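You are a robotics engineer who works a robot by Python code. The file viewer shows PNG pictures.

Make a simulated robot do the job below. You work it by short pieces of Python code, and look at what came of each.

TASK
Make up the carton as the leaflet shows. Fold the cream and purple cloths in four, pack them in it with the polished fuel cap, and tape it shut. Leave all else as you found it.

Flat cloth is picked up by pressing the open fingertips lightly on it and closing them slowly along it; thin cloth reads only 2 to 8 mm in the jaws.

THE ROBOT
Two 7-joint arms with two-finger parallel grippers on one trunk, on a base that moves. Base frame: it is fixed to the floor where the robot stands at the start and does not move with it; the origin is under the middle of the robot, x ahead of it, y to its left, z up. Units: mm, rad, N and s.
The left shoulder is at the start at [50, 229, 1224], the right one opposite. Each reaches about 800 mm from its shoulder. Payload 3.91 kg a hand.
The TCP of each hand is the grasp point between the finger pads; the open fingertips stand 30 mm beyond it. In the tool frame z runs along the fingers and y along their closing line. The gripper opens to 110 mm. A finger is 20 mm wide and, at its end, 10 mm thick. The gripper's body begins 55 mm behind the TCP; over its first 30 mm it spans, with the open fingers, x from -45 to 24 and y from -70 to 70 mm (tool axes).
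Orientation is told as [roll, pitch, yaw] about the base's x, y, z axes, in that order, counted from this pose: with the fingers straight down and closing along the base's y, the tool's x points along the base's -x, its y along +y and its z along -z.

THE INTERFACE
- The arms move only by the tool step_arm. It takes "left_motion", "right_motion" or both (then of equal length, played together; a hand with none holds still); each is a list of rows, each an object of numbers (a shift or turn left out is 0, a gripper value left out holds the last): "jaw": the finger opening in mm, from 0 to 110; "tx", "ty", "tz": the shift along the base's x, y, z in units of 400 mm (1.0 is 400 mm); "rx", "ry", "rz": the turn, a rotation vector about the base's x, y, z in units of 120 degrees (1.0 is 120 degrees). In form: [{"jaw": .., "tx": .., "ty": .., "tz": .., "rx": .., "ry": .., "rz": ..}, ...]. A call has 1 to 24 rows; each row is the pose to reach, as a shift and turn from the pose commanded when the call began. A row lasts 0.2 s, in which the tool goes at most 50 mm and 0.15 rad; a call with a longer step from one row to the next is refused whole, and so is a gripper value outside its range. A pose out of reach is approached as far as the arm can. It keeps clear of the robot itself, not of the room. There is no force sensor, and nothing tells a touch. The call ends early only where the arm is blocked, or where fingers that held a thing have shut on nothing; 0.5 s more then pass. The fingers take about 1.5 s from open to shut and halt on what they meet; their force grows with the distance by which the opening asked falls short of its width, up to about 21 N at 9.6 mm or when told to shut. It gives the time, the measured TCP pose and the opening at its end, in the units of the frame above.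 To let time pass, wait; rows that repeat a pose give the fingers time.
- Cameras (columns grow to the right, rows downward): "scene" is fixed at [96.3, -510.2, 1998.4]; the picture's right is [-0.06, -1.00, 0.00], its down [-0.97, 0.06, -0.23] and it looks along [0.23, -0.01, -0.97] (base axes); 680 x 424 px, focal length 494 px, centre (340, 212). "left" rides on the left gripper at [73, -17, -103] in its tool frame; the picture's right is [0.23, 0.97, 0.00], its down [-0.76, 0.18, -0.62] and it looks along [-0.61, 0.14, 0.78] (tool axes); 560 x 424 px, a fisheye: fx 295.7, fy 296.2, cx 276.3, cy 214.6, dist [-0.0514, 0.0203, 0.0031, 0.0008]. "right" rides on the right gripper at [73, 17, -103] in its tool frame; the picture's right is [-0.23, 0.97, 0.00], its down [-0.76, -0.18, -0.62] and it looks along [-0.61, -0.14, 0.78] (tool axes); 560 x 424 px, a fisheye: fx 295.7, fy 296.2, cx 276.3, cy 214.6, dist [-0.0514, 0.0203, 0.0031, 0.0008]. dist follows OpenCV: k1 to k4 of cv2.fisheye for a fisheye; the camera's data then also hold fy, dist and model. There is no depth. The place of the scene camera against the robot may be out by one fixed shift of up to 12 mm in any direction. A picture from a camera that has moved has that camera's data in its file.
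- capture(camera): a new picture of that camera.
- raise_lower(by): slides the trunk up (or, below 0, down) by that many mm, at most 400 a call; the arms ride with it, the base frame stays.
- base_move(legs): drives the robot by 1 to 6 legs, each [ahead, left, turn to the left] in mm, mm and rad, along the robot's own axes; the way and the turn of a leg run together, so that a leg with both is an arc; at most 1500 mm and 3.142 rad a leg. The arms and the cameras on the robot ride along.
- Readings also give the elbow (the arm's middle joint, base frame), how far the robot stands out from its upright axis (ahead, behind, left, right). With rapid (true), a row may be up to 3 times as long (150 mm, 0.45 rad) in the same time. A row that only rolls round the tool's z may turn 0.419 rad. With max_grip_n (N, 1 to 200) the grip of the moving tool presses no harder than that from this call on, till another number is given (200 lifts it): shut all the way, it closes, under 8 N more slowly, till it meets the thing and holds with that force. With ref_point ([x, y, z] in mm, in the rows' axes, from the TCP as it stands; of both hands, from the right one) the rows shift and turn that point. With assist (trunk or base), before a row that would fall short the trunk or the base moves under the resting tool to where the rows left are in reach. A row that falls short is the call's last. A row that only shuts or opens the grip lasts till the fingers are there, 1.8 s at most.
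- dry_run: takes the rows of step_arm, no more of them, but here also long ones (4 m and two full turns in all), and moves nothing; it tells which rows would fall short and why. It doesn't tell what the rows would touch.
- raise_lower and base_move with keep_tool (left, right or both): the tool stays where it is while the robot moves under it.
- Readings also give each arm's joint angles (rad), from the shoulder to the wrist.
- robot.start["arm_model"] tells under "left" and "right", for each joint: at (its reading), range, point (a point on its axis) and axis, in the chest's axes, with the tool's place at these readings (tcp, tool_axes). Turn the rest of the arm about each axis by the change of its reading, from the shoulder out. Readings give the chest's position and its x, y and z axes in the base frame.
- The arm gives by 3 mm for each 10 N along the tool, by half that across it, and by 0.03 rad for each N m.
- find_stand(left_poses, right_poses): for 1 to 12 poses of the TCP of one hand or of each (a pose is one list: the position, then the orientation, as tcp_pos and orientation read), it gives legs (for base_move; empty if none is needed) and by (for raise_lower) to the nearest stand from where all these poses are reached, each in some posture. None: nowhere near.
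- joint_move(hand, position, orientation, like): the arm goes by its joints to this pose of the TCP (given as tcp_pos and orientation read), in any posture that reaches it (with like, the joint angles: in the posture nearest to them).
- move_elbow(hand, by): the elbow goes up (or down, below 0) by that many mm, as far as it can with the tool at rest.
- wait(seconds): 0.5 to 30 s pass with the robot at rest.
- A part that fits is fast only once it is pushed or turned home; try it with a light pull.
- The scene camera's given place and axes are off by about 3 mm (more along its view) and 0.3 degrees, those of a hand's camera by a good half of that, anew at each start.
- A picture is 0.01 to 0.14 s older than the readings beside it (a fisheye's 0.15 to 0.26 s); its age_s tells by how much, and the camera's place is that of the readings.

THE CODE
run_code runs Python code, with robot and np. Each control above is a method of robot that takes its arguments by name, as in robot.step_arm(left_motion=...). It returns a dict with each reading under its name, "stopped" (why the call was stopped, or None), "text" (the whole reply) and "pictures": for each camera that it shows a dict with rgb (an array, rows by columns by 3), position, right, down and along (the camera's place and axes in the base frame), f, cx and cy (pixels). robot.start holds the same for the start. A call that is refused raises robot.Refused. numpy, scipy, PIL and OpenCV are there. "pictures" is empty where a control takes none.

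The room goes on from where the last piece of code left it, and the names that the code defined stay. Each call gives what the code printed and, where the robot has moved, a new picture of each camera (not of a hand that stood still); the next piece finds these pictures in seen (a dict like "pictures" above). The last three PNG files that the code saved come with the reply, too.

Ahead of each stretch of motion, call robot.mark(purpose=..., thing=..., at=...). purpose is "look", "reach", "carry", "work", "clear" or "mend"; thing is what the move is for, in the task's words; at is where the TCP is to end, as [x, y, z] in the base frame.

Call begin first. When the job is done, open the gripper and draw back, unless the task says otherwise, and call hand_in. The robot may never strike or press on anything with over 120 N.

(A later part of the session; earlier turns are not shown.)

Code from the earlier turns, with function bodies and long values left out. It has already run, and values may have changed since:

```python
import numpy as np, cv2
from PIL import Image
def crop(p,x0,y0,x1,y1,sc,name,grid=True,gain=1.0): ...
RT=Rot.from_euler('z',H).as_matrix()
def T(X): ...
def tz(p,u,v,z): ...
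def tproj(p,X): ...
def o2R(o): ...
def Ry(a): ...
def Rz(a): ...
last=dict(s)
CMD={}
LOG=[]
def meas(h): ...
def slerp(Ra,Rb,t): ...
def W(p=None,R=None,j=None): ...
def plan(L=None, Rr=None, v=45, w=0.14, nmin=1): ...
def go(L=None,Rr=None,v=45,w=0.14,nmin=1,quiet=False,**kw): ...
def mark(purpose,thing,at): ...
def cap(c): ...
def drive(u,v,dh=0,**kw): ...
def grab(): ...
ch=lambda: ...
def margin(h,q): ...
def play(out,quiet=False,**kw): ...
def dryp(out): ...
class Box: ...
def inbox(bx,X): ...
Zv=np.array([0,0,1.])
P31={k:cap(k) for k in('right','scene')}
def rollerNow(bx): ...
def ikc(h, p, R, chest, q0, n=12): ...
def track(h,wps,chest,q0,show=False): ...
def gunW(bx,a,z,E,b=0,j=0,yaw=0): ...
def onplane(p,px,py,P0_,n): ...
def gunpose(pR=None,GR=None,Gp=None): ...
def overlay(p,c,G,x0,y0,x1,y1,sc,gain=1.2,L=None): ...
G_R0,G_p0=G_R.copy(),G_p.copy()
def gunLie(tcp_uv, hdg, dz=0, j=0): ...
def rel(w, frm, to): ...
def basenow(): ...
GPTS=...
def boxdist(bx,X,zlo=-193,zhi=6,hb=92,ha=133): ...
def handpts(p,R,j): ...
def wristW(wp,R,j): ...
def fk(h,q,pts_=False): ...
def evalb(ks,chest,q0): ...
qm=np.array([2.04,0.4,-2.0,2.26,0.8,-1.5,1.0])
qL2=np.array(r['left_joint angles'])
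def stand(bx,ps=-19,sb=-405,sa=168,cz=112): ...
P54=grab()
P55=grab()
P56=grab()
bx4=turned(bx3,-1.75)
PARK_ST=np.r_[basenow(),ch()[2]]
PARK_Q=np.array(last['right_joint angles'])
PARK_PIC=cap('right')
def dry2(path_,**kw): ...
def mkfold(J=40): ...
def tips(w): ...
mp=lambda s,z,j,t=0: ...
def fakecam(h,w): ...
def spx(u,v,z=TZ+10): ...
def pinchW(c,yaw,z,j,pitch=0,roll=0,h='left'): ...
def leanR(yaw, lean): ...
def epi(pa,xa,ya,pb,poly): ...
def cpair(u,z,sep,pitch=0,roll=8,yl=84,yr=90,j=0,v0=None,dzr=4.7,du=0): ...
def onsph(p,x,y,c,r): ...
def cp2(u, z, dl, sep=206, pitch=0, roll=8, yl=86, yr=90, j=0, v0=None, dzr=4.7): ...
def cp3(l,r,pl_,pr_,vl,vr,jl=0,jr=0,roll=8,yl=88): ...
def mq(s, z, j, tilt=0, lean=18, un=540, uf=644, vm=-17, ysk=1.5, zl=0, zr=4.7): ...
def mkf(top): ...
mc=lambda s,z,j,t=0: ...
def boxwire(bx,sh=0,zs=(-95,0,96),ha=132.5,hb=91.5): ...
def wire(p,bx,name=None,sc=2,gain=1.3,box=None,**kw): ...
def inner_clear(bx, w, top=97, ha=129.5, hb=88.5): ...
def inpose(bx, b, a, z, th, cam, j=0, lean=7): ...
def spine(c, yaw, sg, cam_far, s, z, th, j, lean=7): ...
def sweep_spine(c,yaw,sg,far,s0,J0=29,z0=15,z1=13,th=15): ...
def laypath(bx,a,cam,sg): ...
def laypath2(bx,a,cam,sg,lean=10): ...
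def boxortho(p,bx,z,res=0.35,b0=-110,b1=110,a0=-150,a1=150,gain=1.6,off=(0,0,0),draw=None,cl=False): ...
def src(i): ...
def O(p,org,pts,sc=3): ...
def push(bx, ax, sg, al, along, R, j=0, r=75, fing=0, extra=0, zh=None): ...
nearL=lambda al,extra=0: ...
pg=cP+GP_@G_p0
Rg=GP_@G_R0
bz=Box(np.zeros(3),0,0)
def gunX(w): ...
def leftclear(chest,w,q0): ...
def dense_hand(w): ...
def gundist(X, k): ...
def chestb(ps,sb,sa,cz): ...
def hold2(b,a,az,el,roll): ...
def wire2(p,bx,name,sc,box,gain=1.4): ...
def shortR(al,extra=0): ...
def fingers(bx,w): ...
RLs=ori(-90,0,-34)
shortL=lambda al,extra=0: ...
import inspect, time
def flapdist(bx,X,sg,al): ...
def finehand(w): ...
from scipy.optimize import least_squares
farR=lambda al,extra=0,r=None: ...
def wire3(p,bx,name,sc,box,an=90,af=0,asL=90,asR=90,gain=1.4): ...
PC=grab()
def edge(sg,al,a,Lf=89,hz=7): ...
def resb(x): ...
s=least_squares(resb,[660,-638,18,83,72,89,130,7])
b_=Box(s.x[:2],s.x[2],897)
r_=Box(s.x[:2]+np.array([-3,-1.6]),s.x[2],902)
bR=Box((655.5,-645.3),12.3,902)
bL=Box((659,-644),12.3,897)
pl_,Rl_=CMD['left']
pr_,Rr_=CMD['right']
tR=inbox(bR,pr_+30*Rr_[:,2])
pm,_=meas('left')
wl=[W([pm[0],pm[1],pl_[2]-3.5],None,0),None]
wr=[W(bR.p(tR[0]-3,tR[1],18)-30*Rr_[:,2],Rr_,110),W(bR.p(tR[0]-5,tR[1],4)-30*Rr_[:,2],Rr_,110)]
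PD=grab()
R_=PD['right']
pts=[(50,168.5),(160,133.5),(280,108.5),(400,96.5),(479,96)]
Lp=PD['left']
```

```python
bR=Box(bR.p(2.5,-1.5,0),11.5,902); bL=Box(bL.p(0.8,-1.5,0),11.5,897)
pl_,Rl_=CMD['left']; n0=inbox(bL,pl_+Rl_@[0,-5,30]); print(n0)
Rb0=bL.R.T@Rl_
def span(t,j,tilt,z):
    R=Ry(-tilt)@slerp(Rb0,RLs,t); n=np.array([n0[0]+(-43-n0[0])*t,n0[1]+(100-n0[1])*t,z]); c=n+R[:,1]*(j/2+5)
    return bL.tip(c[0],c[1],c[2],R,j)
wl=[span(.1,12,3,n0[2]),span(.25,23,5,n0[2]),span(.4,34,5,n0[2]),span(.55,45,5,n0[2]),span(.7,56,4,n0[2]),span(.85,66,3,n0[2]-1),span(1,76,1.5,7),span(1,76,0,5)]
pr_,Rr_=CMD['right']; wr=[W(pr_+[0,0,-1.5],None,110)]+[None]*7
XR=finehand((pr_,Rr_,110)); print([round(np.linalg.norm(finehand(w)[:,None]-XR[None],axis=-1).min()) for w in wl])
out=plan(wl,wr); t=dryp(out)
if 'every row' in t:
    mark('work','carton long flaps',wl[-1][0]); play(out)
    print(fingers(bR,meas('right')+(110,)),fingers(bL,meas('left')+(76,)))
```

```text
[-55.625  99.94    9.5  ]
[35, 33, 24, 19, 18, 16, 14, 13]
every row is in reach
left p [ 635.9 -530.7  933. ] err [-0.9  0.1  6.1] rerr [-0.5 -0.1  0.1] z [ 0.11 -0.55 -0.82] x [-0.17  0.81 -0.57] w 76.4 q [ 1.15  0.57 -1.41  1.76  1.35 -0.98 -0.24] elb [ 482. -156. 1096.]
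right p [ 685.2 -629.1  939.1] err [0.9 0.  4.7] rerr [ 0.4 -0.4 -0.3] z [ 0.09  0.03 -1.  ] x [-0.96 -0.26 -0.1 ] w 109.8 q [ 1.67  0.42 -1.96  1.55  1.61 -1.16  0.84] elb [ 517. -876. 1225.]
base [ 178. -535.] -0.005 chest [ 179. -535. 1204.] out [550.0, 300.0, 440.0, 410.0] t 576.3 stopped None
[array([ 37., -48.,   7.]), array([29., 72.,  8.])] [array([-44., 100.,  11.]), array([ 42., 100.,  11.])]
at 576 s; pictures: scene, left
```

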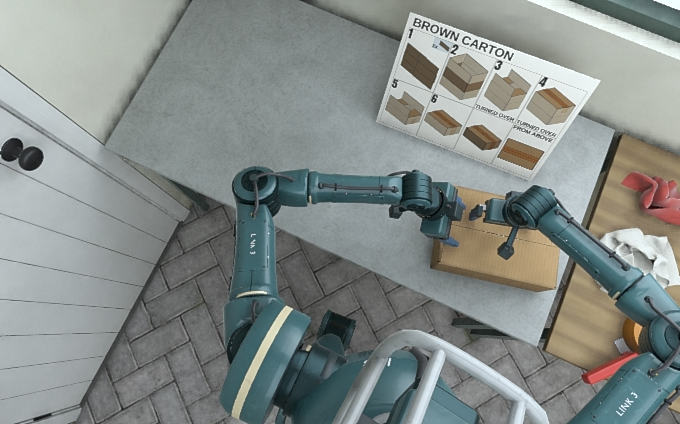

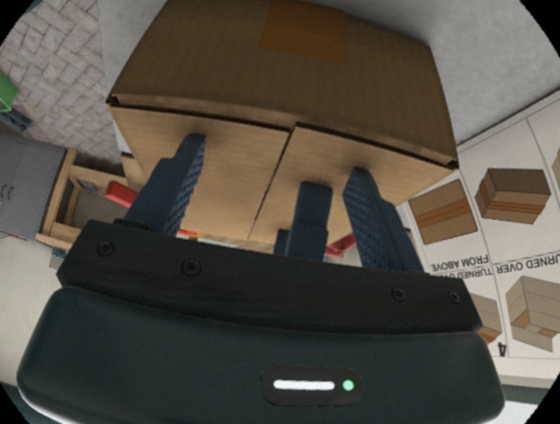

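```python
PE=grab()
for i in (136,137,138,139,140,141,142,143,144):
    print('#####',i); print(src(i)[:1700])
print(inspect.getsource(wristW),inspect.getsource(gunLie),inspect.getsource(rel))
print(pg,Rg.round(3),PARK_Q,PARK_ST)
```

```text
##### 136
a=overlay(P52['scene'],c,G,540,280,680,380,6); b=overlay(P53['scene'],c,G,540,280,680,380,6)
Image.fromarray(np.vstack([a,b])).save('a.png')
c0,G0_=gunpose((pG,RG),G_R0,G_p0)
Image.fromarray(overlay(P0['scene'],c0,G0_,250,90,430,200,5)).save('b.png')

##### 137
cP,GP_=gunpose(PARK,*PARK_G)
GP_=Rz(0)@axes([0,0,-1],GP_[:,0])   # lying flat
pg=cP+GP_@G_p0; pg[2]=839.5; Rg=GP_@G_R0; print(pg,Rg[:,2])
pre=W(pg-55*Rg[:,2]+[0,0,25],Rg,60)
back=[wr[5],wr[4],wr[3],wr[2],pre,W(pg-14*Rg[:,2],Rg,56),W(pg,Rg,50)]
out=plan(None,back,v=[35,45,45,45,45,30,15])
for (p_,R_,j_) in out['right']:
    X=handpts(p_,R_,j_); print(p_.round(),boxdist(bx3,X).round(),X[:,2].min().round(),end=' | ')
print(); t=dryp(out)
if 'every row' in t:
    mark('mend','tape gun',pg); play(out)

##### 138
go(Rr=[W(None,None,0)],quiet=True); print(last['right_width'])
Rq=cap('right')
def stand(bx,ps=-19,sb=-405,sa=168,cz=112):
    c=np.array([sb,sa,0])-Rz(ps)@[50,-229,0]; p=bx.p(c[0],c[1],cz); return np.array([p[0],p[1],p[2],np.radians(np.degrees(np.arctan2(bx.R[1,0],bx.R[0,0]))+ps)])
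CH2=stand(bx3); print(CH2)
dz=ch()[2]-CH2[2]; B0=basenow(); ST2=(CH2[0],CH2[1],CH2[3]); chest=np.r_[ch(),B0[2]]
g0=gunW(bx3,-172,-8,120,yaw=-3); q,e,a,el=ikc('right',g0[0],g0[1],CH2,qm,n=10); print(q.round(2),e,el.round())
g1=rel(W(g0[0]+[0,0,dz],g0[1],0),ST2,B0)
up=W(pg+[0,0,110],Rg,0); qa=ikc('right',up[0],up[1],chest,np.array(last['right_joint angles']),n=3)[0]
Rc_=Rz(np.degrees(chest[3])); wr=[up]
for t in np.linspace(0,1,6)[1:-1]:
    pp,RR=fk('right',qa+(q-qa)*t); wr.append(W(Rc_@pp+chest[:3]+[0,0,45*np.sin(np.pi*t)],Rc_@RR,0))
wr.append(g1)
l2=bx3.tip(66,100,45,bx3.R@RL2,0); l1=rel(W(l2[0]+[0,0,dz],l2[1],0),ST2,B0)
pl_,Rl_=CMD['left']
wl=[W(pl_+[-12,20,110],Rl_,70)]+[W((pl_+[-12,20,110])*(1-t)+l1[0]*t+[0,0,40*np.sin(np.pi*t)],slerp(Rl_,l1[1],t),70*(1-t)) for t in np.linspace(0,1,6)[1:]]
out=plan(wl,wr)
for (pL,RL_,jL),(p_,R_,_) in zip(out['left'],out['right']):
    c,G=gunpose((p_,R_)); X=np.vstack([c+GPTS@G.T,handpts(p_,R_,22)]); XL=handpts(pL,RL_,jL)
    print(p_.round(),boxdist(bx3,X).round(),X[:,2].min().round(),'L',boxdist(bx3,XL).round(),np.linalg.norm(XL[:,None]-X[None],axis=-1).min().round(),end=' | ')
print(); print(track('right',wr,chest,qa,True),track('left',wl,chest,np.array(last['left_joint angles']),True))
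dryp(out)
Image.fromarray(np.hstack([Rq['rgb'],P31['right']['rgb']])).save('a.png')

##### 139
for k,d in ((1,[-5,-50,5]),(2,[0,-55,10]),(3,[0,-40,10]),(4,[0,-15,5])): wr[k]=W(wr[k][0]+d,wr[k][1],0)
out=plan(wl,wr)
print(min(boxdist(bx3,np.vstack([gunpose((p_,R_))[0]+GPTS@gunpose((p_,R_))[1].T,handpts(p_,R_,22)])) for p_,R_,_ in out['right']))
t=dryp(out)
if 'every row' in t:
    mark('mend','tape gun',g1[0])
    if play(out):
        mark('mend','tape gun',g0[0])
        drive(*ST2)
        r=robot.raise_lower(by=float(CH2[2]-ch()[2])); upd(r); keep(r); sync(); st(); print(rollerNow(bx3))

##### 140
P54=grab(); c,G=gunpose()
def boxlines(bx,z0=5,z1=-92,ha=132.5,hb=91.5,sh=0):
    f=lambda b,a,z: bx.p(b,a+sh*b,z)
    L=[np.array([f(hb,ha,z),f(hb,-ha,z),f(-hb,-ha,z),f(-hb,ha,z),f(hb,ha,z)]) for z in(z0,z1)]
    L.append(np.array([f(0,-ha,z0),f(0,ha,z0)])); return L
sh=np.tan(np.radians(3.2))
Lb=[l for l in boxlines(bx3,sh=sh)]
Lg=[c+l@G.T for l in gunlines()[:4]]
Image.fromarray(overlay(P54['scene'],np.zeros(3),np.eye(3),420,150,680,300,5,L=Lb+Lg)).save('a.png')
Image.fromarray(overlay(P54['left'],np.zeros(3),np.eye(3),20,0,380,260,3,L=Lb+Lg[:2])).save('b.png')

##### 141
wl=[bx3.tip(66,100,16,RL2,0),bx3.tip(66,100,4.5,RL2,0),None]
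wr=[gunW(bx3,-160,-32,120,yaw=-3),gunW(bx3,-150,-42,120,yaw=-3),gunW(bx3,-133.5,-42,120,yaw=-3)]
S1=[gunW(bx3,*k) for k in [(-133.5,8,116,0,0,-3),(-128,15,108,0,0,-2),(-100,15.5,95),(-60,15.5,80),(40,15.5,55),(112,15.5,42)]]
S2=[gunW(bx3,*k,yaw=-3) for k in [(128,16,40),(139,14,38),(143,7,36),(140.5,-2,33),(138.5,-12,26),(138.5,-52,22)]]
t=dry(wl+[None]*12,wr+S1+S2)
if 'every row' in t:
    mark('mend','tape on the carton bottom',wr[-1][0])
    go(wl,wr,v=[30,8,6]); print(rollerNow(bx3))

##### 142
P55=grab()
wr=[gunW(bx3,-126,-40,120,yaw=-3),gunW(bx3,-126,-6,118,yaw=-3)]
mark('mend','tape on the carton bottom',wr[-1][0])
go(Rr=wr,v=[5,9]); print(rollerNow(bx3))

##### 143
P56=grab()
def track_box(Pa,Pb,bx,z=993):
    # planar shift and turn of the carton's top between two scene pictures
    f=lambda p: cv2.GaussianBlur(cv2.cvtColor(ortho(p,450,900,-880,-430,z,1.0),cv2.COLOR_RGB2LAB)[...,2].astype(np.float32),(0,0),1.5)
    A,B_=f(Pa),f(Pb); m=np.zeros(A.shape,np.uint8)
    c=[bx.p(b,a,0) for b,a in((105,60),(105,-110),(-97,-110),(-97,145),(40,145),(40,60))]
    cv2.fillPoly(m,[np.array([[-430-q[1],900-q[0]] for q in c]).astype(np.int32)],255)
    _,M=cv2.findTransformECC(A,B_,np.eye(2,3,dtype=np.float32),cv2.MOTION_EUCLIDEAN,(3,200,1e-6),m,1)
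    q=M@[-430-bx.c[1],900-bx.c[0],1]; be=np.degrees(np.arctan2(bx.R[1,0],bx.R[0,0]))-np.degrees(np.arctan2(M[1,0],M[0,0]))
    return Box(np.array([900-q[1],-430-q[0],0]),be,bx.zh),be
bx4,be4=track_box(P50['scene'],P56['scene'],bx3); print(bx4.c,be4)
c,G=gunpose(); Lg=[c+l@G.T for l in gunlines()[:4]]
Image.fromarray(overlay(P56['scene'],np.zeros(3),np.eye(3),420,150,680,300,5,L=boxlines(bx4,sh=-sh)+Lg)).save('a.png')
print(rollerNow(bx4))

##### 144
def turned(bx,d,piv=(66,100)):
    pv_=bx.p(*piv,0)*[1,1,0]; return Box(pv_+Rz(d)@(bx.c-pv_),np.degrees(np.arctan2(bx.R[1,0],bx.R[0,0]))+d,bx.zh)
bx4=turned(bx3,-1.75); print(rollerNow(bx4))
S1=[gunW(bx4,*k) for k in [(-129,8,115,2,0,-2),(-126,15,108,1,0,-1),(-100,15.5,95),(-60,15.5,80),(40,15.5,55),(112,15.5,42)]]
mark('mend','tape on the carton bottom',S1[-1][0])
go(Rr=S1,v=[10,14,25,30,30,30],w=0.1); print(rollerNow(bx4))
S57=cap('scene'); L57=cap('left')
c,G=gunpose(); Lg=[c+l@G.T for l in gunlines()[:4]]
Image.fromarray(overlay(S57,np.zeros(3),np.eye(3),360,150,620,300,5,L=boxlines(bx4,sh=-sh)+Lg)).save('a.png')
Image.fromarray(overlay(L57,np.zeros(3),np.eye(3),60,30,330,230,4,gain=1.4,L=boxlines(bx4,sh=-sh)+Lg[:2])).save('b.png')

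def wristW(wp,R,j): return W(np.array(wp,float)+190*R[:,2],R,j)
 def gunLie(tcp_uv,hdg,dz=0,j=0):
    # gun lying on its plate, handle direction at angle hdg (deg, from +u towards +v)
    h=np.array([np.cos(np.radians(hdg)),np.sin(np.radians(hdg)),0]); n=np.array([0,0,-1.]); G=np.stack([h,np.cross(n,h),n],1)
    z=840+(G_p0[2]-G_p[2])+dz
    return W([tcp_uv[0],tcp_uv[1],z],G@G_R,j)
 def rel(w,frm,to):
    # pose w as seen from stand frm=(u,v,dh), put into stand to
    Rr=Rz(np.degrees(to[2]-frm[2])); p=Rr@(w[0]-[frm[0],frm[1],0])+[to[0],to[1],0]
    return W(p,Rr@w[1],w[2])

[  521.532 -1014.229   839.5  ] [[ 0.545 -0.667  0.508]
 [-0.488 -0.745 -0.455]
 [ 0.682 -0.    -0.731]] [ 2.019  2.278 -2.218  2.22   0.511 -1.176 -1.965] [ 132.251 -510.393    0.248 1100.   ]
at 576 s; pictures: none, as the robot has not moved
```

```python
chest=np.r_[ch(),basenow()[2]]
pre=W(pg-55*Rg[:,2]+[0,0,25],Rg,60)
qg,e,a,el=ikc('right',pg,Rg,chest,PARK_Q,n=12); print('grip',qg.round(2),round(e,1),el.round(),margin('right',qg))
qp,e,a,el=ikc('right',pre[0],pre[1],chest,qg,n=6); print('pre',qp.round(2),round(e,1),el.round())
pr_,Rr_=CMD['right']; qa=np.array(last['right_joint angles'])
up=W(pr_+bR.R@[0,-14,50],Rr_,105)
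wr=[up]+[W(p_,slerp(Rr_,Rg,t),j) for p_,t,j in (((668,-745,1020),.2,95),((615,-850,1020),.48,82),((550,-930,990),.76,70))]+[pre,W(pg-14*Rg[:,2],Rg,56),W(pg,Rg,50)]
print(track('right',wr,chest,qa,True))
out=plan(None,wr,v=[30,45,45,45,45,30,15])
XL=finehand(CMD['left']+(76,))
for w in out['right']:
    X=finehand(w); print(w[0].round(),boxdist(bR,X,-100,8).round(),X[:,2].min().round(),round(np.linalg.norm(X[:,None]-XL[None],axis=-1).min()),end=' | ')
print(); t=dryp(out)
CH3=stand(bR,ps=-20,sb=-400,sa=180,cz=150); print(CH3, qm, qL2)
```

```text
grip [ 1.02  1.51 -1.88  2.09  0.11 -1.04 -1.08] 0.5 [  254. -1072.  1180.] 0.42604136965194206
pre [ 0.94  1.68 -1.69  2.35  0.2  -1.16 -1.18] 0.1 [  214. -1074.  1210.]
    [ 1.66  0.49 -1.79  1.57  1.59 -1.33  0.8 ] 0.68 0.5 elb [ 508. -895. 1226.]
    [ 1.77  0.71 -1.82  1.71  1.57 -1.51  0.3 ] 0.49 0.0 elb [ 472. -951. 1248.]
    [ 1.85  1.   -1.94  2.01  1.33 -1.62 -0.26] 0.39 0.1 elb [  405. -1015.  1248.]
    [ 1.64  1.4  -1.88  2.33  0.84 -1.61 -0.88] 0.18 0.1 elb [  298. -1066.  1203.]
    [ 1.12  1.68 -1.86  2.35  0.2  -1.17 -1.21] 0.16 0.6 elb [  210. -1074.  1206.]
    [ 0.9   1.54 -1.75  2.14  0.12 -1.07 -1.1 ] 0.37 0.1 elb [  246. -1073.  1184.]
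    [ 0.79  1.52 -1.64  2.09  0.11 -1.05 -1.1 ] 0.43 0.2 elb [  251. -1072.  1177.]
(0.16, 0.6)
[ 686. -636.  959.] 19.0 929.0 31 | [ 687. -643.  984.] 44.0 954.0 38 | [ 682. -668.  993.] 50.0 960.0 57 | [ 678. -694. 1002.] 57.0 967.0 74 | [ 673. -719. 1011.] 64.0 974.0 95 | [ 668. -745. 1020.] 71.0 981.0 118 | [ 657. -766. 1020.] 69.0 979.0 131 | [ 647. -787. 1020.] 68.0 978.0 150 | [ 636. -808. 1020.] 67.0 977.0 171 | [ 626. -829. 1020.] 69.0 976.0 186 | [ 615. -850. 1020.] 82.0 976.0 200 | [ 602. -866. 1014.] 96.0 971.0 212 | [ 589. -882. 1008.] 113.0 965.0 224 | [ 576. -898. 1002.] 128.0 961.0 235 | [ 563. -914.  996.] 127.0 956.0 249 | [ 550. -930.  990.] 123.0 952.0 263 | [ 536. -945.  969.] 108.0 933.0 279 | [ 522. -960.  947.] 106.0 914.0 301 | [ 508. -974.  926.] 119.0 895.0 316 | [ 494. -989.  905.] 143.0 876.0 335 | [ 501. -995.  886.] 142.0 858.0 337 | [  507. -1002.   868.] 142.0 839.0 338 | [  514. -1008.   850.] 142.0 821.0 339 | [  522. -1014.   840.] 142.0 811.0 341 | 
every row is in reach
[ 214.804 -315.719 1052.      -0.148] [ 2.04  0.4  -2.    2.26  0.8  -1.5   1.  ] [ 1.264 -0.014 -1.098  0.805  1.681 -1.339 -1.141]
at 576 s; pictures: scene
```

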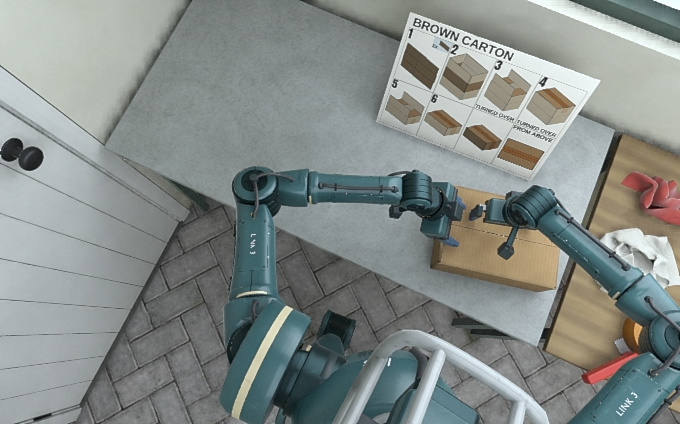

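```python
wr=[up]+[W(p_,slerp(Rr_,Rg,t),j) for p_,t,j in (((668,-745,1015),.2,95),((620,-850,1005),.48,82),((555,-935,972),.76,70))]+[pre]
mark('reach','tape gun',pg)
go(Rr=wr,v=[30,48,48,48,45],w=0.148)
Rq=cap('right'); Sq=cap('scene'); Lq=cap('left')
cP_,GP__=gunpose((pg,Rg),G_R0,G_p0)
Image.fromarray(overlay(Rq,cP_,GP__,0,0,560,330,2)).save('a.png')
Image.fromarray(overlay(Sq,cP_,GP__,560,280,680,400,7)).save('b.png')
crop(Lq,90,40,490,260,2,'c.png',gain=1.4)
print(fingers(bL,meas('left')+(76,)))
```

```text
left p [ 636.2 -530.9  933. ] err [-0.6 -0.   6.1] rerr [-0.3 -0.3  0.1] z [ 0.12 -0.55 -0.83] x [-0.16  0.81 -0.56] w 76.4 q [ 1.15  0.57 -1.41  1.77  1.35 -0.98 -0.24] elb [ 482. -156. 1096.]
right p [ 492.9 -989.2  905.6] err [-0.7  0.   0.9] rerr [-0.1 -0.  -0. ] z [ 0.51 -0.46 -0.73] x [ 0.54 -0.49  0.68] w 59.9 q [ 1.45  1.71 -2.16  2.36  0.2  -1.18 -1.26] elb [  201. -1073.  1195.]
base [ 178. -535.] -0.005 chest [ 179. -535. 1203.] out [510.0, 300.0, 440.0, 600.0] t 580.9 stopped None
[array([-44., 100.,  11.]), array([ 42., 100.,  11.])]
at 581 s; pictures: scene, right, a.png, b.png, c.png
```

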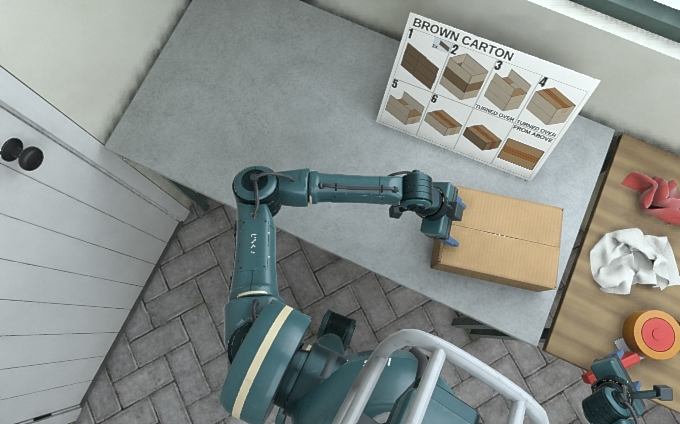

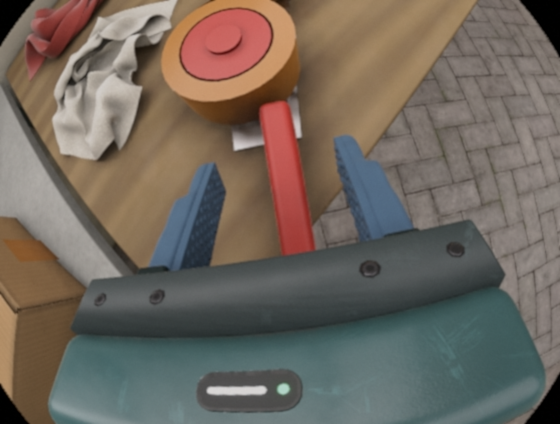

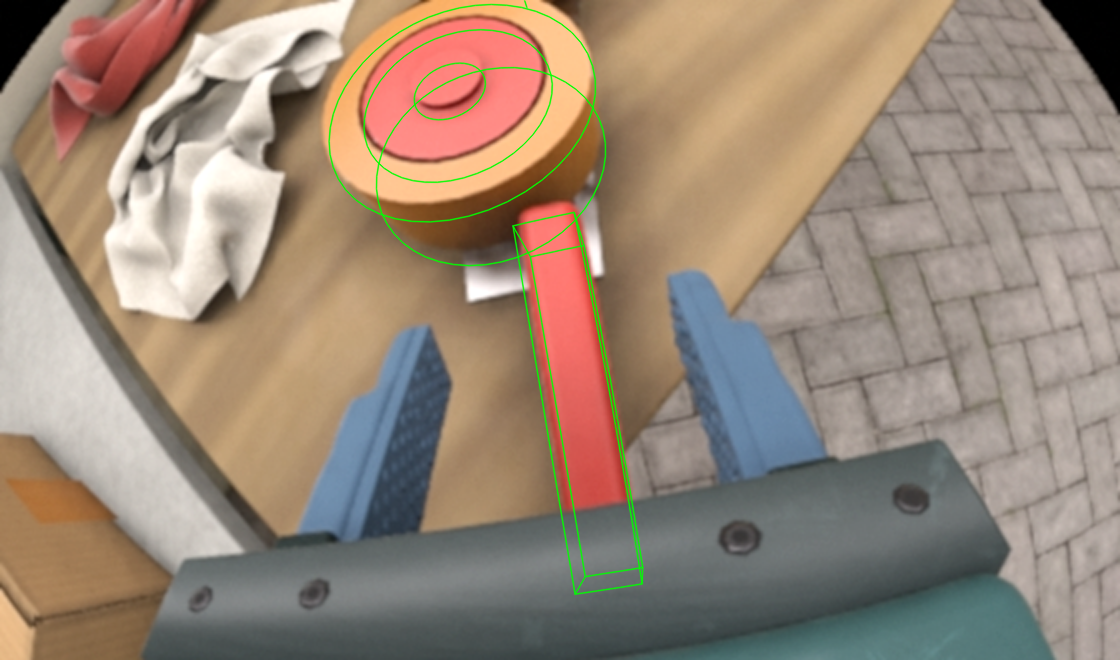

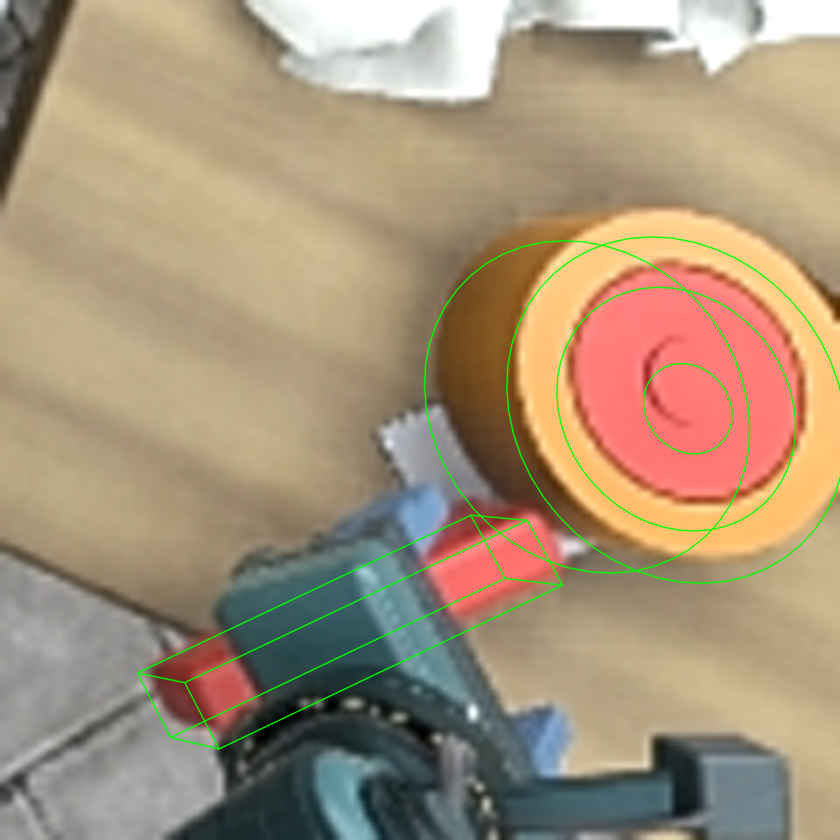

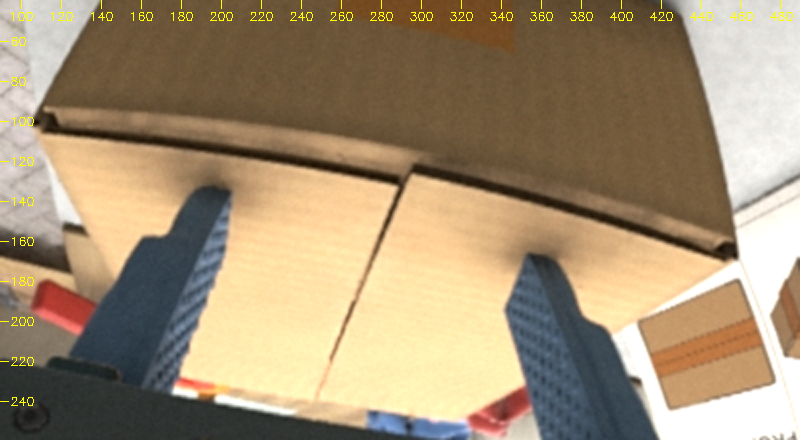

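```python
def corepts(p):
    im=p['rgb'].astype(float); r,g,b=im[...,0],im[...,1],im[...,2]
    m=((r>1.6*g)&(r>1.5*b)&(b>0.7*g)&(r>70)).astype(np.uint8)
    n,lab,stt,cen=cv2.connectedComponentsWithStats(m)
    k=min([i for i in range(1,n) if stt[i,4]>400],key=lambda i:np.hypot(cen[i][0]-210,cen[i][1]-35))
    c=max(cv2.findContours((lab==k).astype(np.uint8),cv2.RETR_EXTERNAL,cv2.CHAIN_APPROX_NONE)[0],key=len)[:,0].astype(float)
    return c[c[:,1]>1.5]
def fitcore(p,c,G,rad=None):
    P=corepts(p)
    def res(x):
        o=c+G@[109+x[0],59+x[1],-24+x[2]]; X=np.array([onplane(p,*q,o,G[:,2]) for q in P[::3]])
        return np.linalg.norm(X-o,axis=1)-(rad or 38)
    s=least_squares(res,[0,0,0],loss='soft_l1'); return s.x.round(1),res(s.x).std().round(2),len(P)
def campose(p):
    # TCP pose of the right hand belonging to this picture
    Rc=np.stack([T(p['right']),T(p['down']),T(p['along'])],1); Rn=np.stack([T(Rq['right']),T(Rq['down']),T(Rq['along'])],1)
    p_,R_=meas('right'); D=Rc@Rn.T; return T(p['position'])+D@(p_-T(Rq['position'])),D@R_
print('now',fitcore(Rq,cP_,GP__))
for nm,p in (('P31',P31['right']),('P54',P54['right']),('P55',P55['right']),('P56',P56['right']),('park',PARK_PIC)):
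    c,G=gunpose(campose(p),G_R0,G_p0); print(nm,fitcore(p,c,G))
Image.fromarray(np.hstack([overlay(p,*gunpose(campose(p),G_R0,G_p0),90,0,340,200,2) for p in (P31['right'],P54['right'])])).save('a.png')
```

```text
now (array([-11.7,   1.9,   3.2]), np.float64(0.37), 240)
P31 (array([-9.3,  4.3, -0.2]), np.float64(0.18), 223)
P54 (array([-12.4,   5.1,   5.2]), np.float64(0.38), 222)
P55 (array([-12.9,   5.4,   6. ]), np.float64(0.47), 227)
P56 (array([-12.3,   7.9,   5.7]), np.float64(0.35), 227)
park (array([-8.3,  3.2, -1.9]), np.float64(0.4), 220)
at 581 s; pictures: a.png
```

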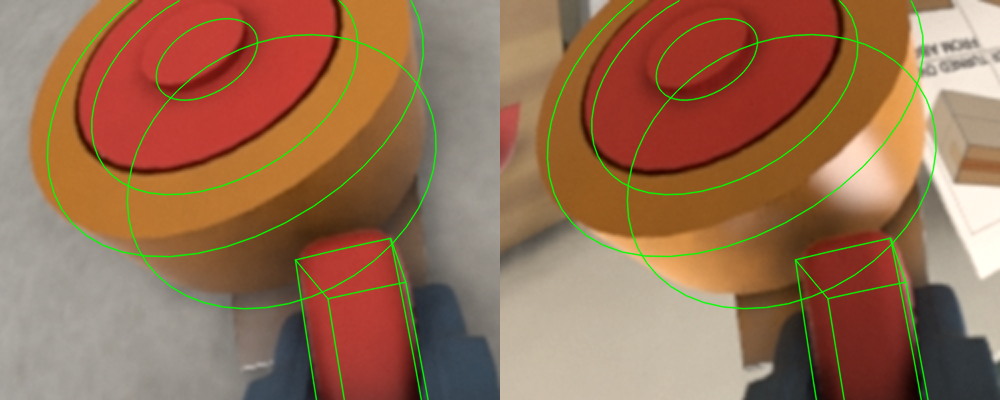

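```python
for r in LOG:
    t=r.get('time_s',0)
    if 226<t<262 and 'right_tcp_pos' in r and r['right_width']<30:
        p_,R_=T(r['right_tcp_pos']),RT.T@o2R(r['right_orientation'])
        c,G=gunpose((p_,R_),G_R0,G_p0); h=bx4.R.T@G[:,0]
        print(t,inbox(bx4,c).round(1),round(float(np.degrees(np.arctan2(h[2],h[1]))),1),np.round(r['right_joint angles'],2),T(r['chest position']).round(),'L',inbox(bx4,T(r['left_tcp_pos'])+30*(RT.T@o2R(r['left_orientation']))[:,2]).round(1))
print(bx4.c,bx4.zh,bx4.beta,bz.c,bz.zh,bz.beta)
import linecache
ks=sorted(int(k[4:]) for k in linecache.cache if k.startswith('code') and k[4:].isdigit()); print(ks[-1])
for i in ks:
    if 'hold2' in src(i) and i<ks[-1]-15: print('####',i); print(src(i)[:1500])
```

```text
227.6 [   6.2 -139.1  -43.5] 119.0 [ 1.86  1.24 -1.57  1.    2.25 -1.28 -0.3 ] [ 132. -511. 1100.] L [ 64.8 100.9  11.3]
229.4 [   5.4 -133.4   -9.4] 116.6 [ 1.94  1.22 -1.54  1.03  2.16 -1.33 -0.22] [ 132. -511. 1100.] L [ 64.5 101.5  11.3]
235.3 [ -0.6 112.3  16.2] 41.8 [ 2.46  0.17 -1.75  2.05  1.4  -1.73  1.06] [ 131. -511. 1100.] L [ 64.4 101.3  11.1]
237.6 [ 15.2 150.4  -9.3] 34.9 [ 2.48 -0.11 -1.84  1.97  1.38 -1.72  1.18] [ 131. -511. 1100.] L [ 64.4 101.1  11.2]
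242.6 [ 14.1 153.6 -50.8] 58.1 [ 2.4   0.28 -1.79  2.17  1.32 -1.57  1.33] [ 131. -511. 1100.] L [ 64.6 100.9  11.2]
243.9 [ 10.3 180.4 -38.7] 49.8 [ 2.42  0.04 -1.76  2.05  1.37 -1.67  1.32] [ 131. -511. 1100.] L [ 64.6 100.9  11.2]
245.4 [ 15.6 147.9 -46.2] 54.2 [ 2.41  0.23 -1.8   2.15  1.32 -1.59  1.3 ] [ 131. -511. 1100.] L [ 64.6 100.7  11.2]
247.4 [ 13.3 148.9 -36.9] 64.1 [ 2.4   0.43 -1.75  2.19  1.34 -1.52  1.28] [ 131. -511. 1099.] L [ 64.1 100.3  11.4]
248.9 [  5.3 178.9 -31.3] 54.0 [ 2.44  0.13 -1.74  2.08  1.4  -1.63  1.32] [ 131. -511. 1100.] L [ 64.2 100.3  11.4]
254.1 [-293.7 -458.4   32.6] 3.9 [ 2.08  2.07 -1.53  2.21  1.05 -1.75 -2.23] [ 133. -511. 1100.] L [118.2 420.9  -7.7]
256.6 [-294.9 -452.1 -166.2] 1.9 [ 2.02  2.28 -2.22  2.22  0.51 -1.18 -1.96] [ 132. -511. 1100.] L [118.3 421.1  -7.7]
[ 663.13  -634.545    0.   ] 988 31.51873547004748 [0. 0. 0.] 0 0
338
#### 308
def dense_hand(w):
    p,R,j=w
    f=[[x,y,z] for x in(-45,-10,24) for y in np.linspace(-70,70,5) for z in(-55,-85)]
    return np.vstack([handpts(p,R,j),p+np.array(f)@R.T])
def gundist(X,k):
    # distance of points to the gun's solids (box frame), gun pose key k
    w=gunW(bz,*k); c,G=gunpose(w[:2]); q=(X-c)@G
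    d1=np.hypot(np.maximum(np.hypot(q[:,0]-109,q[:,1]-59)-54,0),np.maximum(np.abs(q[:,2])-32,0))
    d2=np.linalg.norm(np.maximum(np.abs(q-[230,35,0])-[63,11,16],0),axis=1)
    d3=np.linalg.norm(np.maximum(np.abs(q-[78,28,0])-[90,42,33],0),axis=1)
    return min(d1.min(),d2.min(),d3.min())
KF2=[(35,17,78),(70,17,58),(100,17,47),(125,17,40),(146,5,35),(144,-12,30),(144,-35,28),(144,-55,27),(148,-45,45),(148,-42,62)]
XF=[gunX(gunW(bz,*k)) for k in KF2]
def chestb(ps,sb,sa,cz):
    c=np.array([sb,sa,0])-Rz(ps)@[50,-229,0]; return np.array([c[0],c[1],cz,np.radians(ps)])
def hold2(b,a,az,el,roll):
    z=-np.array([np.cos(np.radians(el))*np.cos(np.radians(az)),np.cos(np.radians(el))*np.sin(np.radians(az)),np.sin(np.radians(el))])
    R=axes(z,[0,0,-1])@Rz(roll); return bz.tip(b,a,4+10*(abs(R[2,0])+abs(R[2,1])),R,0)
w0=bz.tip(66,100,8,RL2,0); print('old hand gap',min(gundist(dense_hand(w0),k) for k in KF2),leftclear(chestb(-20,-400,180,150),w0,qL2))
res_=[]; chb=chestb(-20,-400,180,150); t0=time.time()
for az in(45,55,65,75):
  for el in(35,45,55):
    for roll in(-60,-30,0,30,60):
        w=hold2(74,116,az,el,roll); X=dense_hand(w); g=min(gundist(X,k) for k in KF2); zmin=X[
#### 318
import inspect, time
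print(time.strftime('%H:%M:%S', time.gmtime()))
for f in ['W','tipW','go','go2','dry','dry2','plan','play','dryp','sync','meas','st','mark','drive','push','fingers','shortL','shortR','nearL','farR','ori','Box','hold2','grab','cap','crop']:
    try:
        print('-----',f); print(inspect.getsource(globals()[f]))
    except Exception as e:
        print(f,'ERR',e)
at 581 s; pictures: none, as the robot has not moved
```

```python
KEYS=[(-170,-10,120),(-133,-42,120),(-127,-6,118),(-126,16,108),(-100,16.5,95),(-60,16.5,84),(35,16.5,78),(70,16.5,58),(112,15,42),(141,13,38),(144,-12,28),(144,-52,24),(148,-45,55),(146,-37,63),(180,-30,54)]
def tobox(c):
    q=inbox(bR,c[:3]); return np.array([q[0],q[1],q[2],c[3]-np.radians(bR.beta)])
def fromz(w,bx): return W(bx.p(*w[0]),bx.R@w[1],w[2])
h1=bz.tip(0,100,6,RLs,76); h2=hold2(74,116,52,35,60); h2b=hold2(74,116,52,35,-30)
qL=np.array(last['left_joint angles']); t0=time.time()
for u_,v_,dh,cz in [(200,-316,-.148,1052),(200,-350,-.148,1052),(200,-350,-.07,1052),(190,-390,-.07,1052),(185,-400,0,1052),(200,-350,-.148,1090),(200,-380,-.148,1052)]:
    cb=tobox(np.array([u_,v_,cz,dh])); ms=evalb(KEYS,cb,np.array([1.86,1.24,-1.57,1.,2.25,-1.28,-.3]))
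    q1,e1,_,el1=ikc('left',h1[0],h1[1],cb,qL,n=6)
    print((u_,v_,dh,cz),np.round(ms,2).tolist(),'h1',round(margin('left',q1),2),round(e1,1),el1.round(),'h2',leftclear(cb,h2,q1),leftclear(cb,h2b,q1),round(time.time()-t0))
print(last['stands out'])
```

```text
(200, -316, -0.148, 1052) [-0.11, 0.63, 0.59, 0.62, 0.68, 0.65, 0.45, 0.32, 0.33, 0.37, 0.18, 0.07, 0.29, 0.28, 0.37] h1 0.49 0.1 [ 37. 516. 131.] h2 (84, 0.24, 160) (85, 0.39, 145) 0
(200, -350, -0.148, 1052) [0.56, 0.68, 0.67, 0.66, 0.69, 0.62, 0.44, 0.36, 0.36, 0.31, 0.11, 0.03, 0.37, 0.34, 0.43] h1 0.6 0.4 [ 38. 515. 127.] h2 (68, 0.26, 161) (68, 0.23, 165) 0
(200, -350, -0.07, 1052) [0.57, 0.65, 0.67, 0.65, 0.66, 0.58, 0.38, 0.29, 0.28, 0.35, 0.15, 0.06, 0.32, 0.28, 0.41] h1 0.5 0.1 [ 21. 517. 130.] h2 (63, 0.22, 161) (63, 0.18, 165) 0
(190, -390, -0.07, 1052) [0.66, 0.68, 0.76, 0.71, 0.68, 0.56, 0.41, 0.33, 0.35, 0.25, 0.06, -0.2, 0.38, 0.4, 0.39] h1 0.62 0.2 [  9. 517. 126.] h2 (38, 0.23, 161) (38, 0.18, 166) 0
(185, -400, 0, 1052) [0.67, 0.67, 0.78, 0.71, 0.66, 0.52, 0.37, 0.29, 0.32, 0.27, 0.08, -0.09, 0.38, 0.39, 0.4] h1 0.56 0.2 [-12. 517. 127.] h2 (22, 0.19, 160) (22, 0.3, 149) 1
(200, -350, -0.148, 1090) [0.61, 0.65, 0.74, 0.75, 0.77, 0.57, 0.36, 0.29, 0.28, 0.27, 0.06, -0.17, 0.34, 0.29, 0.42] h1 0.61 0.2 [ 36. 518. 141.] h2 (71, 0.27, 180) (71, 0.24, 183) 1
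(200, -380, -0.148, 1052) [0.65, 0.69, 0.74, 0.71, 0.7, 0.6, 0.43, 0.38, 0.37, 0.23, 0.05, -0.36, 0.37, 0.4, 0.37] h1 0.7 0.2 [ 37. 515. 125.] h2 (49, 0.27, 161) (49, 0.23, 167) 1
[510.0, 300.0, 440.0, 600.0]
at 581 s; pictures: none, as the robot has not moved
```

```python
for u_,v_,dh,cz in [(200,-330,-.148,1030),(200,-330,-.148,1010),(200,-330,-.1,1020),(200,-335,-.2,1020),(205,-325,-.12,1025)]:
    cb=tobox(np.array([u_,v_,cz,dh])); ms=evalb(KEYS,cb,np.array([1.86,1.24,-1.57,1.,2.25,-1.28,-.3]))
    q1,e1,_,el1=ikc('left',h1[0],h1[1],cb,qL,n=6)
    print((u_,v_,dh,cz),np.round(ms,2).tolist(),'h1',round(margin('left',q1),2),round(e1,1),el1.round(),'h2',leftclear(cb,h2,q1),leftclear(cb,h2b,q1))
CH3=np.array([200,-330,1022,-.13])
print(track('right',[gunW(bR,*k) for k in KEYS],CH3,np.array([1.86,1.24,-1.57,1.,2.25,-1.28,-.3]),True))
print([r['text'] for r in LOG if 'left_tcp_pos' in r][-1])
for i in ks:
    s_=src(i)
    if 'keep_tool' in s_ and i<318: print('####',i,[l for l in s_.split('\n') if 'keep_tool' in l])
```

```text
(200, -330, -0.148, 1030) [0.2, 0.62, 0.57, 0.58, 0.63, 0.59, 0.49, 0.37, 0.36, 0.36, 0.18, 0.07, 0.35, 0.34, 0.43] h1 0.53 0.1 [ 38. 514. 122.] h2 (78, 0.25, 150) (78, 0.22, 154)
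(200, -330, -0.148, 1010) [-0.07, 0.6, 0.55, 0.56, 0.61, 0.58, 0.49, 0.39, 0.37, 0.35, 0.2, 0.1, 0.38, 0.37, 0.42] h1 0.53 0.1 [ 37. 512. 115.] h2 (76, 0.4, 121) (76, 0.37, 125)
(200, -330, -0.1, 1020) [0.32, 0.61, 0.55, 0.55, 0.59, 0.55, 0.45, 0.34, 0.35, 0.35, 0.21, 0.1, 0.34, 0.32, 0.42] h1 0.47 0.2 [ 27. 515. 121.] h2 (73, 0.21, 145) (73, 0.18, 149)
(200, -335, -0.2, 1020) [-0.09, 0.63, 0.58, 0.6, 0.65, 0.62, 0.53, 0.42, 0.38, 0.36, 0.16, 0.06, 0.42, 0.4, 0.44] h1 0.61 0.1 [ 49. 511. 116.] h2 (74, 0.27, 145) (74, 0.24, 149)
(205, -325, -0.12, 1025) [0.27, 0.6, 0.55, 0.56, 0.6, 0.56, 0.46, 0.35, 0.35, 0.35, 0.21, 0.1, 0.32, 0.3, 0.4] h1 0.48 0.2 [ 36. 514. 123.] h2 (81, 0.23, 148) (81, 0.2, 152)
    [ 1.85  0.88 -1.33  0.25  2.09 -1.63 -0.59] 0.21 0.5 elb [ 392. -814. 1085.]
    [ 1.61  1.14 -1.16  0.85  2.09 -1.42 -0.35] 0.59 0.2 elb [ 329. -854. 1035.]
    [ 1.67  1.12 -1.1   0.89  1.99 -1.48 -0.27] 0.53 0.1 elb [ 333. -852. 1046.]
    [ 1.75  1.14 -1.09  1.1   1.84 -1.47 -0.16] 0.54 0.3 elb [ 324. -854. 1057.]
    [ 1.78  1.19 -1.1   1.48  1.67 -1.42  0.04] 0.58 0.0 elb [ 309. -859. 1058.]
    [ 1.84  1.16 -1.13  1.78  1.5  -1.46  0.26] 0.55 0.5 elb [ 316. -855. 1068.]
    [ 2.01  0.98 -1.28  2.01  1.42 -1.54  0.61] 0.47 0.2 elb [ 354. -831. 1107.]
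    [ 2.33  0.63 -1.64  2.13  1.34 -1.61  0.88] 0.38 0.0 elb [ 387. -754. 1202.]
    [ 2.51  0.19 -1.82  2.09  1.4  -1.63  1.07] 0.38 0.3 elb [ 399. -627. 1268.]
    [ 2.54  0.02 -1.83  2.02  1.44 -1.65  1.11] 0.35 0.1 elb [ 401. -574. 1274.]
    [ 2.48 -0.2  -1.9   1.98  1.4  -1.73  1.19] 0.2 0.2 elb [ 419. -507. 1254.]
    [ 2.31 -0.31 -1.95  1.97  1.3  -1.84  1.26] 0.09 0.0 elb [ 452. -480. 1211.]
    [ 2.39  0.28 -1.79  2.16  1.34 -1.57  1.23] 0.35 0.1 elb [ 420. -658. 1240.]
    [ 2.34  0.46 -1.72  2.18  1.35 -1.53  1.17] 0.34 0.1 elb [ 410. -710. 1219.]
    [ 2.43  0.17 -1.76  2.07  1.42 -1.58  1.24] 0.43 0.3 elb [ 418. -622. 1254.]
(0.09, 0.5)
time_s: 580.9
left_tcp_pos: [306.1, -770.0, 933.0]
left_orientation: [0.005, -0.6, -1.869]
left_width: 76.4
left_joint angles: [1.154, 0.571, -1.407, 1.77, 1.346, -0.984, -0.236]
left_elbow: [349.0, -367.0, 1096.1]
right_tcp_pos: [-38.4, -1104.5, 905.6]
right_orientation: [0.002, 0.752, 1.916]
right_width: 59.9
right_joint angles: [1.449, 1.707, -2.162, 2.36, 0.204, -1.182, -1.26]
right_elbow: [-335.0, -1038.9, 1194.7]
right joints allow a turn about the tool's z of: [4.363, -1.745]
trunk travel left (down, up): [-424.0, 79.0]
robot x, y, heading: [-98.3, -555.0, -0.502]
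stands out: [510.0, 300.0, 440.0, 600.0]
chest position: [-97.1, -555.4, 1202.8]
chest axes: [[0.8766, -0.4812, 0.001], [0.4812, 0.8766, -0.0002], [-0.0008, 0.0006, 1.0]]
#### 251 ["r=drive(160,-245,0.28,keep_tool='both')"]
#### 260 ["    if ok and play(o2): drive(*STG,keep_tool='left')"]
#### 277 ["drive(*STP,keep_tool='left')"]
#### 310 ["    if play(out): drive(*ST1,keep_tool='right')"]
at 581 s; pictures: none, as the robot has not moved
```

```python
pg2=pg-1.5*GP__[:,1]
mark('reach','tape gun',pg2)
go(Rr=[W(pg2-14*Rg[:,2],Rg,56),W(pg2,Rg,48)],v=[30,15],quiet=True)
go(Rr=[W(None,None,0)])
Rq=cap('right'); print(fitcore(Rq,*gunpose(None,G_R0,G_p0)))
Image.fromarray(np.hstack([overlay(p,*gunpose(campose(p),G_R0,G_p0),90,0,340,200,2) for p in (P31['right'],Rq)])).save('a.png')
CH3=np.array([203,-335,1030,-.12]); ST3=(203,-335,-.12); B0=basenow(); chest=np.r_[ch(),B0[2]]; dz=chest[2]-CH3[2]
g0=gunW(bR,-163,-12,120); q,e,a,el=ikc('right',g0[0],g0[1],CH3,np.array([1.86,1.24,-1.57,1.,2.25,-1.28,-.3]),n=4); print(q.round(2),e,el.round())
g1=rel(W(g0[0]+[0,0,dz],g0[1],0),ST3,B0)
up=W(pg2+[12,-12,100],Rg,0); qa=ikc('right',up[0],up[1],chest,np.array(last['right_joint angles']),n=3)[0]
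Rc_=Rz(np.degrees(chest[3])); wr=[up]
for t in np.linspace(0,1,6)[1:-1]:
    pp,RR=fk('right',qa+(q-qa)*t); wr.append(W(Rc_@pp+chest[:3]+[0,0,30*np.sin(np.pi*t)],Rc_@RR,0))
wr.append(g1)
out=plan(None,wr)
for (p_,R_,_) in out['right']:
    c,G=gunpose((p_,R_)); X=np.vstack([c+GPTS@G.T,handpts(p_,R_,22)])
    print(p_.round(),boxdist(bR,X,-100,8).round(),X[:,2].min().round(),X[:,0].max().round(),end=' | ')
print(); print(track('right',wr,chest,qa,True)); dryp(out)
w1=CMD['left']; print([ (round(margin('left',r_[0]),2),round(r_[1],1)) for r_ in [ikc('left',w1[0],w1[1],np.array([203,-335,z_,-.12]),np.array(last['left_joint angles']),n=6) for z_ in (1203,1120,1030)]])
```

```text
left p [ 636.2 -530.9  933.1] err [-0.6 -0.   6.2] rerr [-0.3 -0.3  0.1] z [ 0.12 -0.55 -0.83] x [-0.16  0.81 -0.56] w 76.4 q [ 1.15  0.57 -1.41  1.77  1.35 -0.98 -0.24] elb [ 482. -156. 1096.]
right p [  520.5 -1016.2   839.8] err [-0.1 -0.8  0.3] rerr [ 0.2 -0.3 -0.1] z [ 0.51 -0.45 -0.73] x [ 0.54 -0.49  0.68] w 21.8 q [ 1.35  1.52 -2.22  2.09  0.11 -1.03 -1.06] elb [  258. -1073.  1184.]
base [ 178. -535.] -0.005 chest [ 179. -534. 1203.] out [510.0, 300.0, 440.0, 600.0] t 583.8 stopped None
(array([-12. ,   4. ,   1.5]), np.float64(0.25), 222)
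[ 1.81  1.05 -1.39  0.59  2.18 -1.51 -0.47] 0.38419100470266204 [ 358. -846. 1073.]
[  525. -1019.   873.] 144.0 829.0 663.0 | [  529. -1023.   906.] 147.0 862.0 667.0 | [  533. -1027.   940.] 155.0 896.0 671.0 | [  544. -1044.   947.] 166.0 897.0 677.0 | [  555. -1061.   955.] 182.0 897.0 683.0 | [  567. -1078.   963.] 201.0 896.0 687.0 | [  578. -1095.   971.] 214.0 895.0 690.0 | [  587. -1101.   980.] 220.0 893.0 691.0 | [  596. -1107.   989.] 229.0 891.0 695.0 | [  604. -1113.   999.] 239.0 889.0 697.0 | [  613. -1120.  1008.] 250.0 887.0 699.0 | [  622. -1126.  1017.] 264.0 885.0 701.0 | [  632. -1125.  1027.] 277.0 883.0 704.0 | [  641. -1125.  1038.] 289.0 880.0 709.0 | [  650. -1125.  1049.] 296.0 879.0 718.0 | [  660. -1124.  1059.] 305.0 879.0 726.0 | [  669. -1124.  1070.] 317.0 880.0 733.0 | [  678. -1119.  1083.] 327.0 884.0 739.0 | [  687. -1114.  1096.] 326.0 891.0 746.0 | [  697. -1110.  1110.] 322.0 899.0 755.0 | [  706. -1105.  1123.] 297.0 910.0 764.0 | [  715. -1101.  1136.] 274.0 924.0 772.0 | [  721. -1095.  1153.] 252.0 944.0 776.0 | [  727. -1090.  1170.] 233.0 967.0 780.0 | [  734. -1085.  1186.] 220.0 993.0 784.0 | [  740. -1080.  1203.] 214.0 1021.0 788.0 | [  746. -1075.  1220.] 217.0 1051.0 795.0 | 
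    [ 1.2   1.72 -1.72  2.25  0.43 -1.08 -1.44] 0.27 0.6 elb [  200. -1073.  1210.]
    [ 1.22  1.61 -1.49  1.93  0.82 -1.21 -1.3 ] 0.58 0.0 elb [  234. -1074.  1202.]
    [ 1.29  1.46 -1.31  1.59  1.12 -1.37 -1.12] 0.64 0.0 elb [  278. -1070.  1193.]
    [ 1.41  1.3  -1.19  1.24  1.37 -1.49 -0.89] 0.51 0.5 elb [  327. -1058.  1195.]
    [ 1.55  1.15 -1.11  0.89  1.63 -1.56 -0.65] 0.45 0.0 elb [  371. -1040.  1209.]
    [ 1.65  1.02 -0.96  0.59  1.89 -1.59 -0.43] 0.42 0.1 elb [  401. -1020.  1228.]
(0.27, 0.6)
every row is in reach
[(0.52, 0.1), (0.53, 0.2), (0.52, 0.1)]
at 584 s; pictures: scene, right, a.png
```

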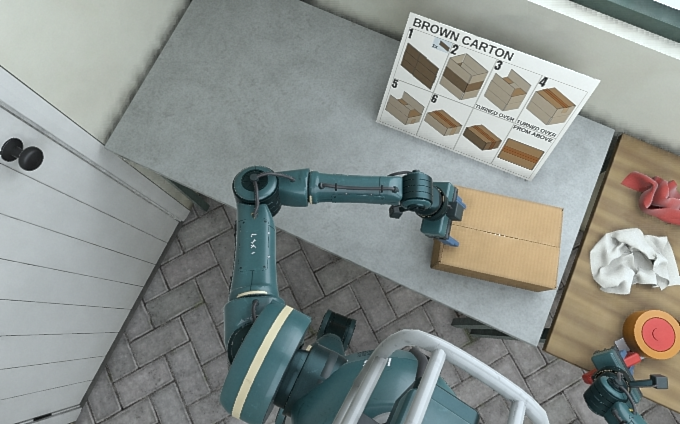

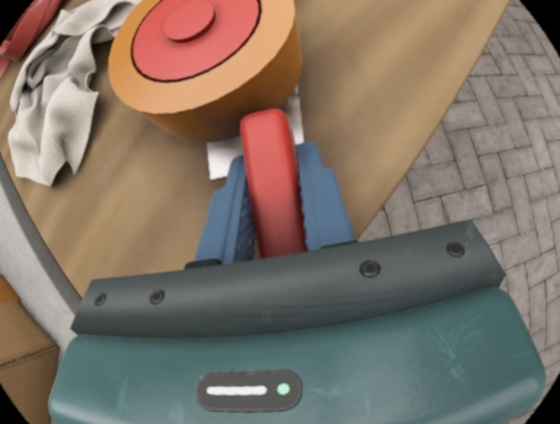

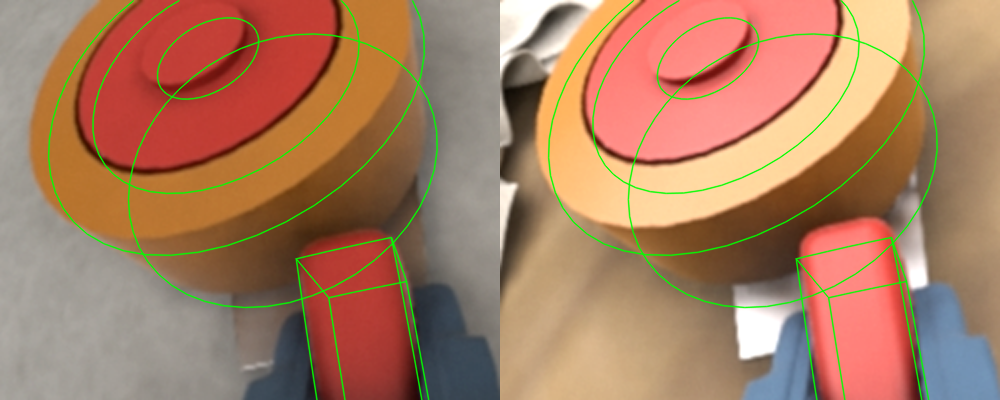

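```python
G_R,G_p=G_R0.copy(),G_p0+[2,0,0]
mark('carry','tape gun',g1[0])
if play(out):
    mark('carry','tape gun',g0[0]+[0,0,dz])
    LC=CMD['left']
    drive(*ST3,keep_tool='left')
    print(rollerNow(bR),fingers(bL,meas('left')+(76,)))
```

```text
left p [ 636.3 -530.9  933.1] err [-0.5 -0.1  6.2] rerr [-0.3 -0.3  0.1] z [ 0.12 -0.55 -0.83] x [-0.16  0.81 -0.56] w 76.4 q [ 1.15  0.57 -1.41  1.77  1.34 -0.98 -0.24] elb [ 482. -156. 1097.]
right p [  745.9 -1075.9  1219.3] err [-0.1 -1.2 -0.6] rerr [ 0.2 -0.2 -0. ] z [ 0.59  0.55 -0.59] x [-0.76  0.14 -0.63] w 21.8 q [ 1.74  1.05 -1.24  0.6   2.09 -1.53 -0.45] elb [  393. -1025.  1239.]
base [ 178. -535.] -0.005 chest [ 180. -535. 1204.] out [600.0, 300.0, 440.0, 700.0] t 590.8 stopped None
left p [ 638.  -529.9  932.9] err [0. 0. 0.] rerr [0. 0. 0.] z [ 0.11 -0.56 -0.82] x [-0.16  0.81 -0.57] w 76.2 q [ 1.18  0.12 -1.46  1.51  1.1  -1.    0.12] elb [ 569. -127. 1086.]
right p [ 704.1 -934.1 1219.2] err [0. 0. 0.] rerr [0. 0. 0.] z [ 0.65  0.48 -0.59] x [-0.74  0.22 -0.63] w 21.8 q [ 1.74  1.06 -1.24  0.6   2.09 -1.53 -0.45] elb [ 360. -843. 1239.]
base [ 206. -330.] -0.121 chest [ 205. -331. 1204.] out [600.0, 300.0, 300.0, 700.0] t 595.2 stopped None
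(array([   0.2, -159.3,  158.5]), 120.0, -0.2) [array([-42., 101.,  11.]), array([ 44., 100.,  11.])]
at 595 s; pictures: scene, right
```

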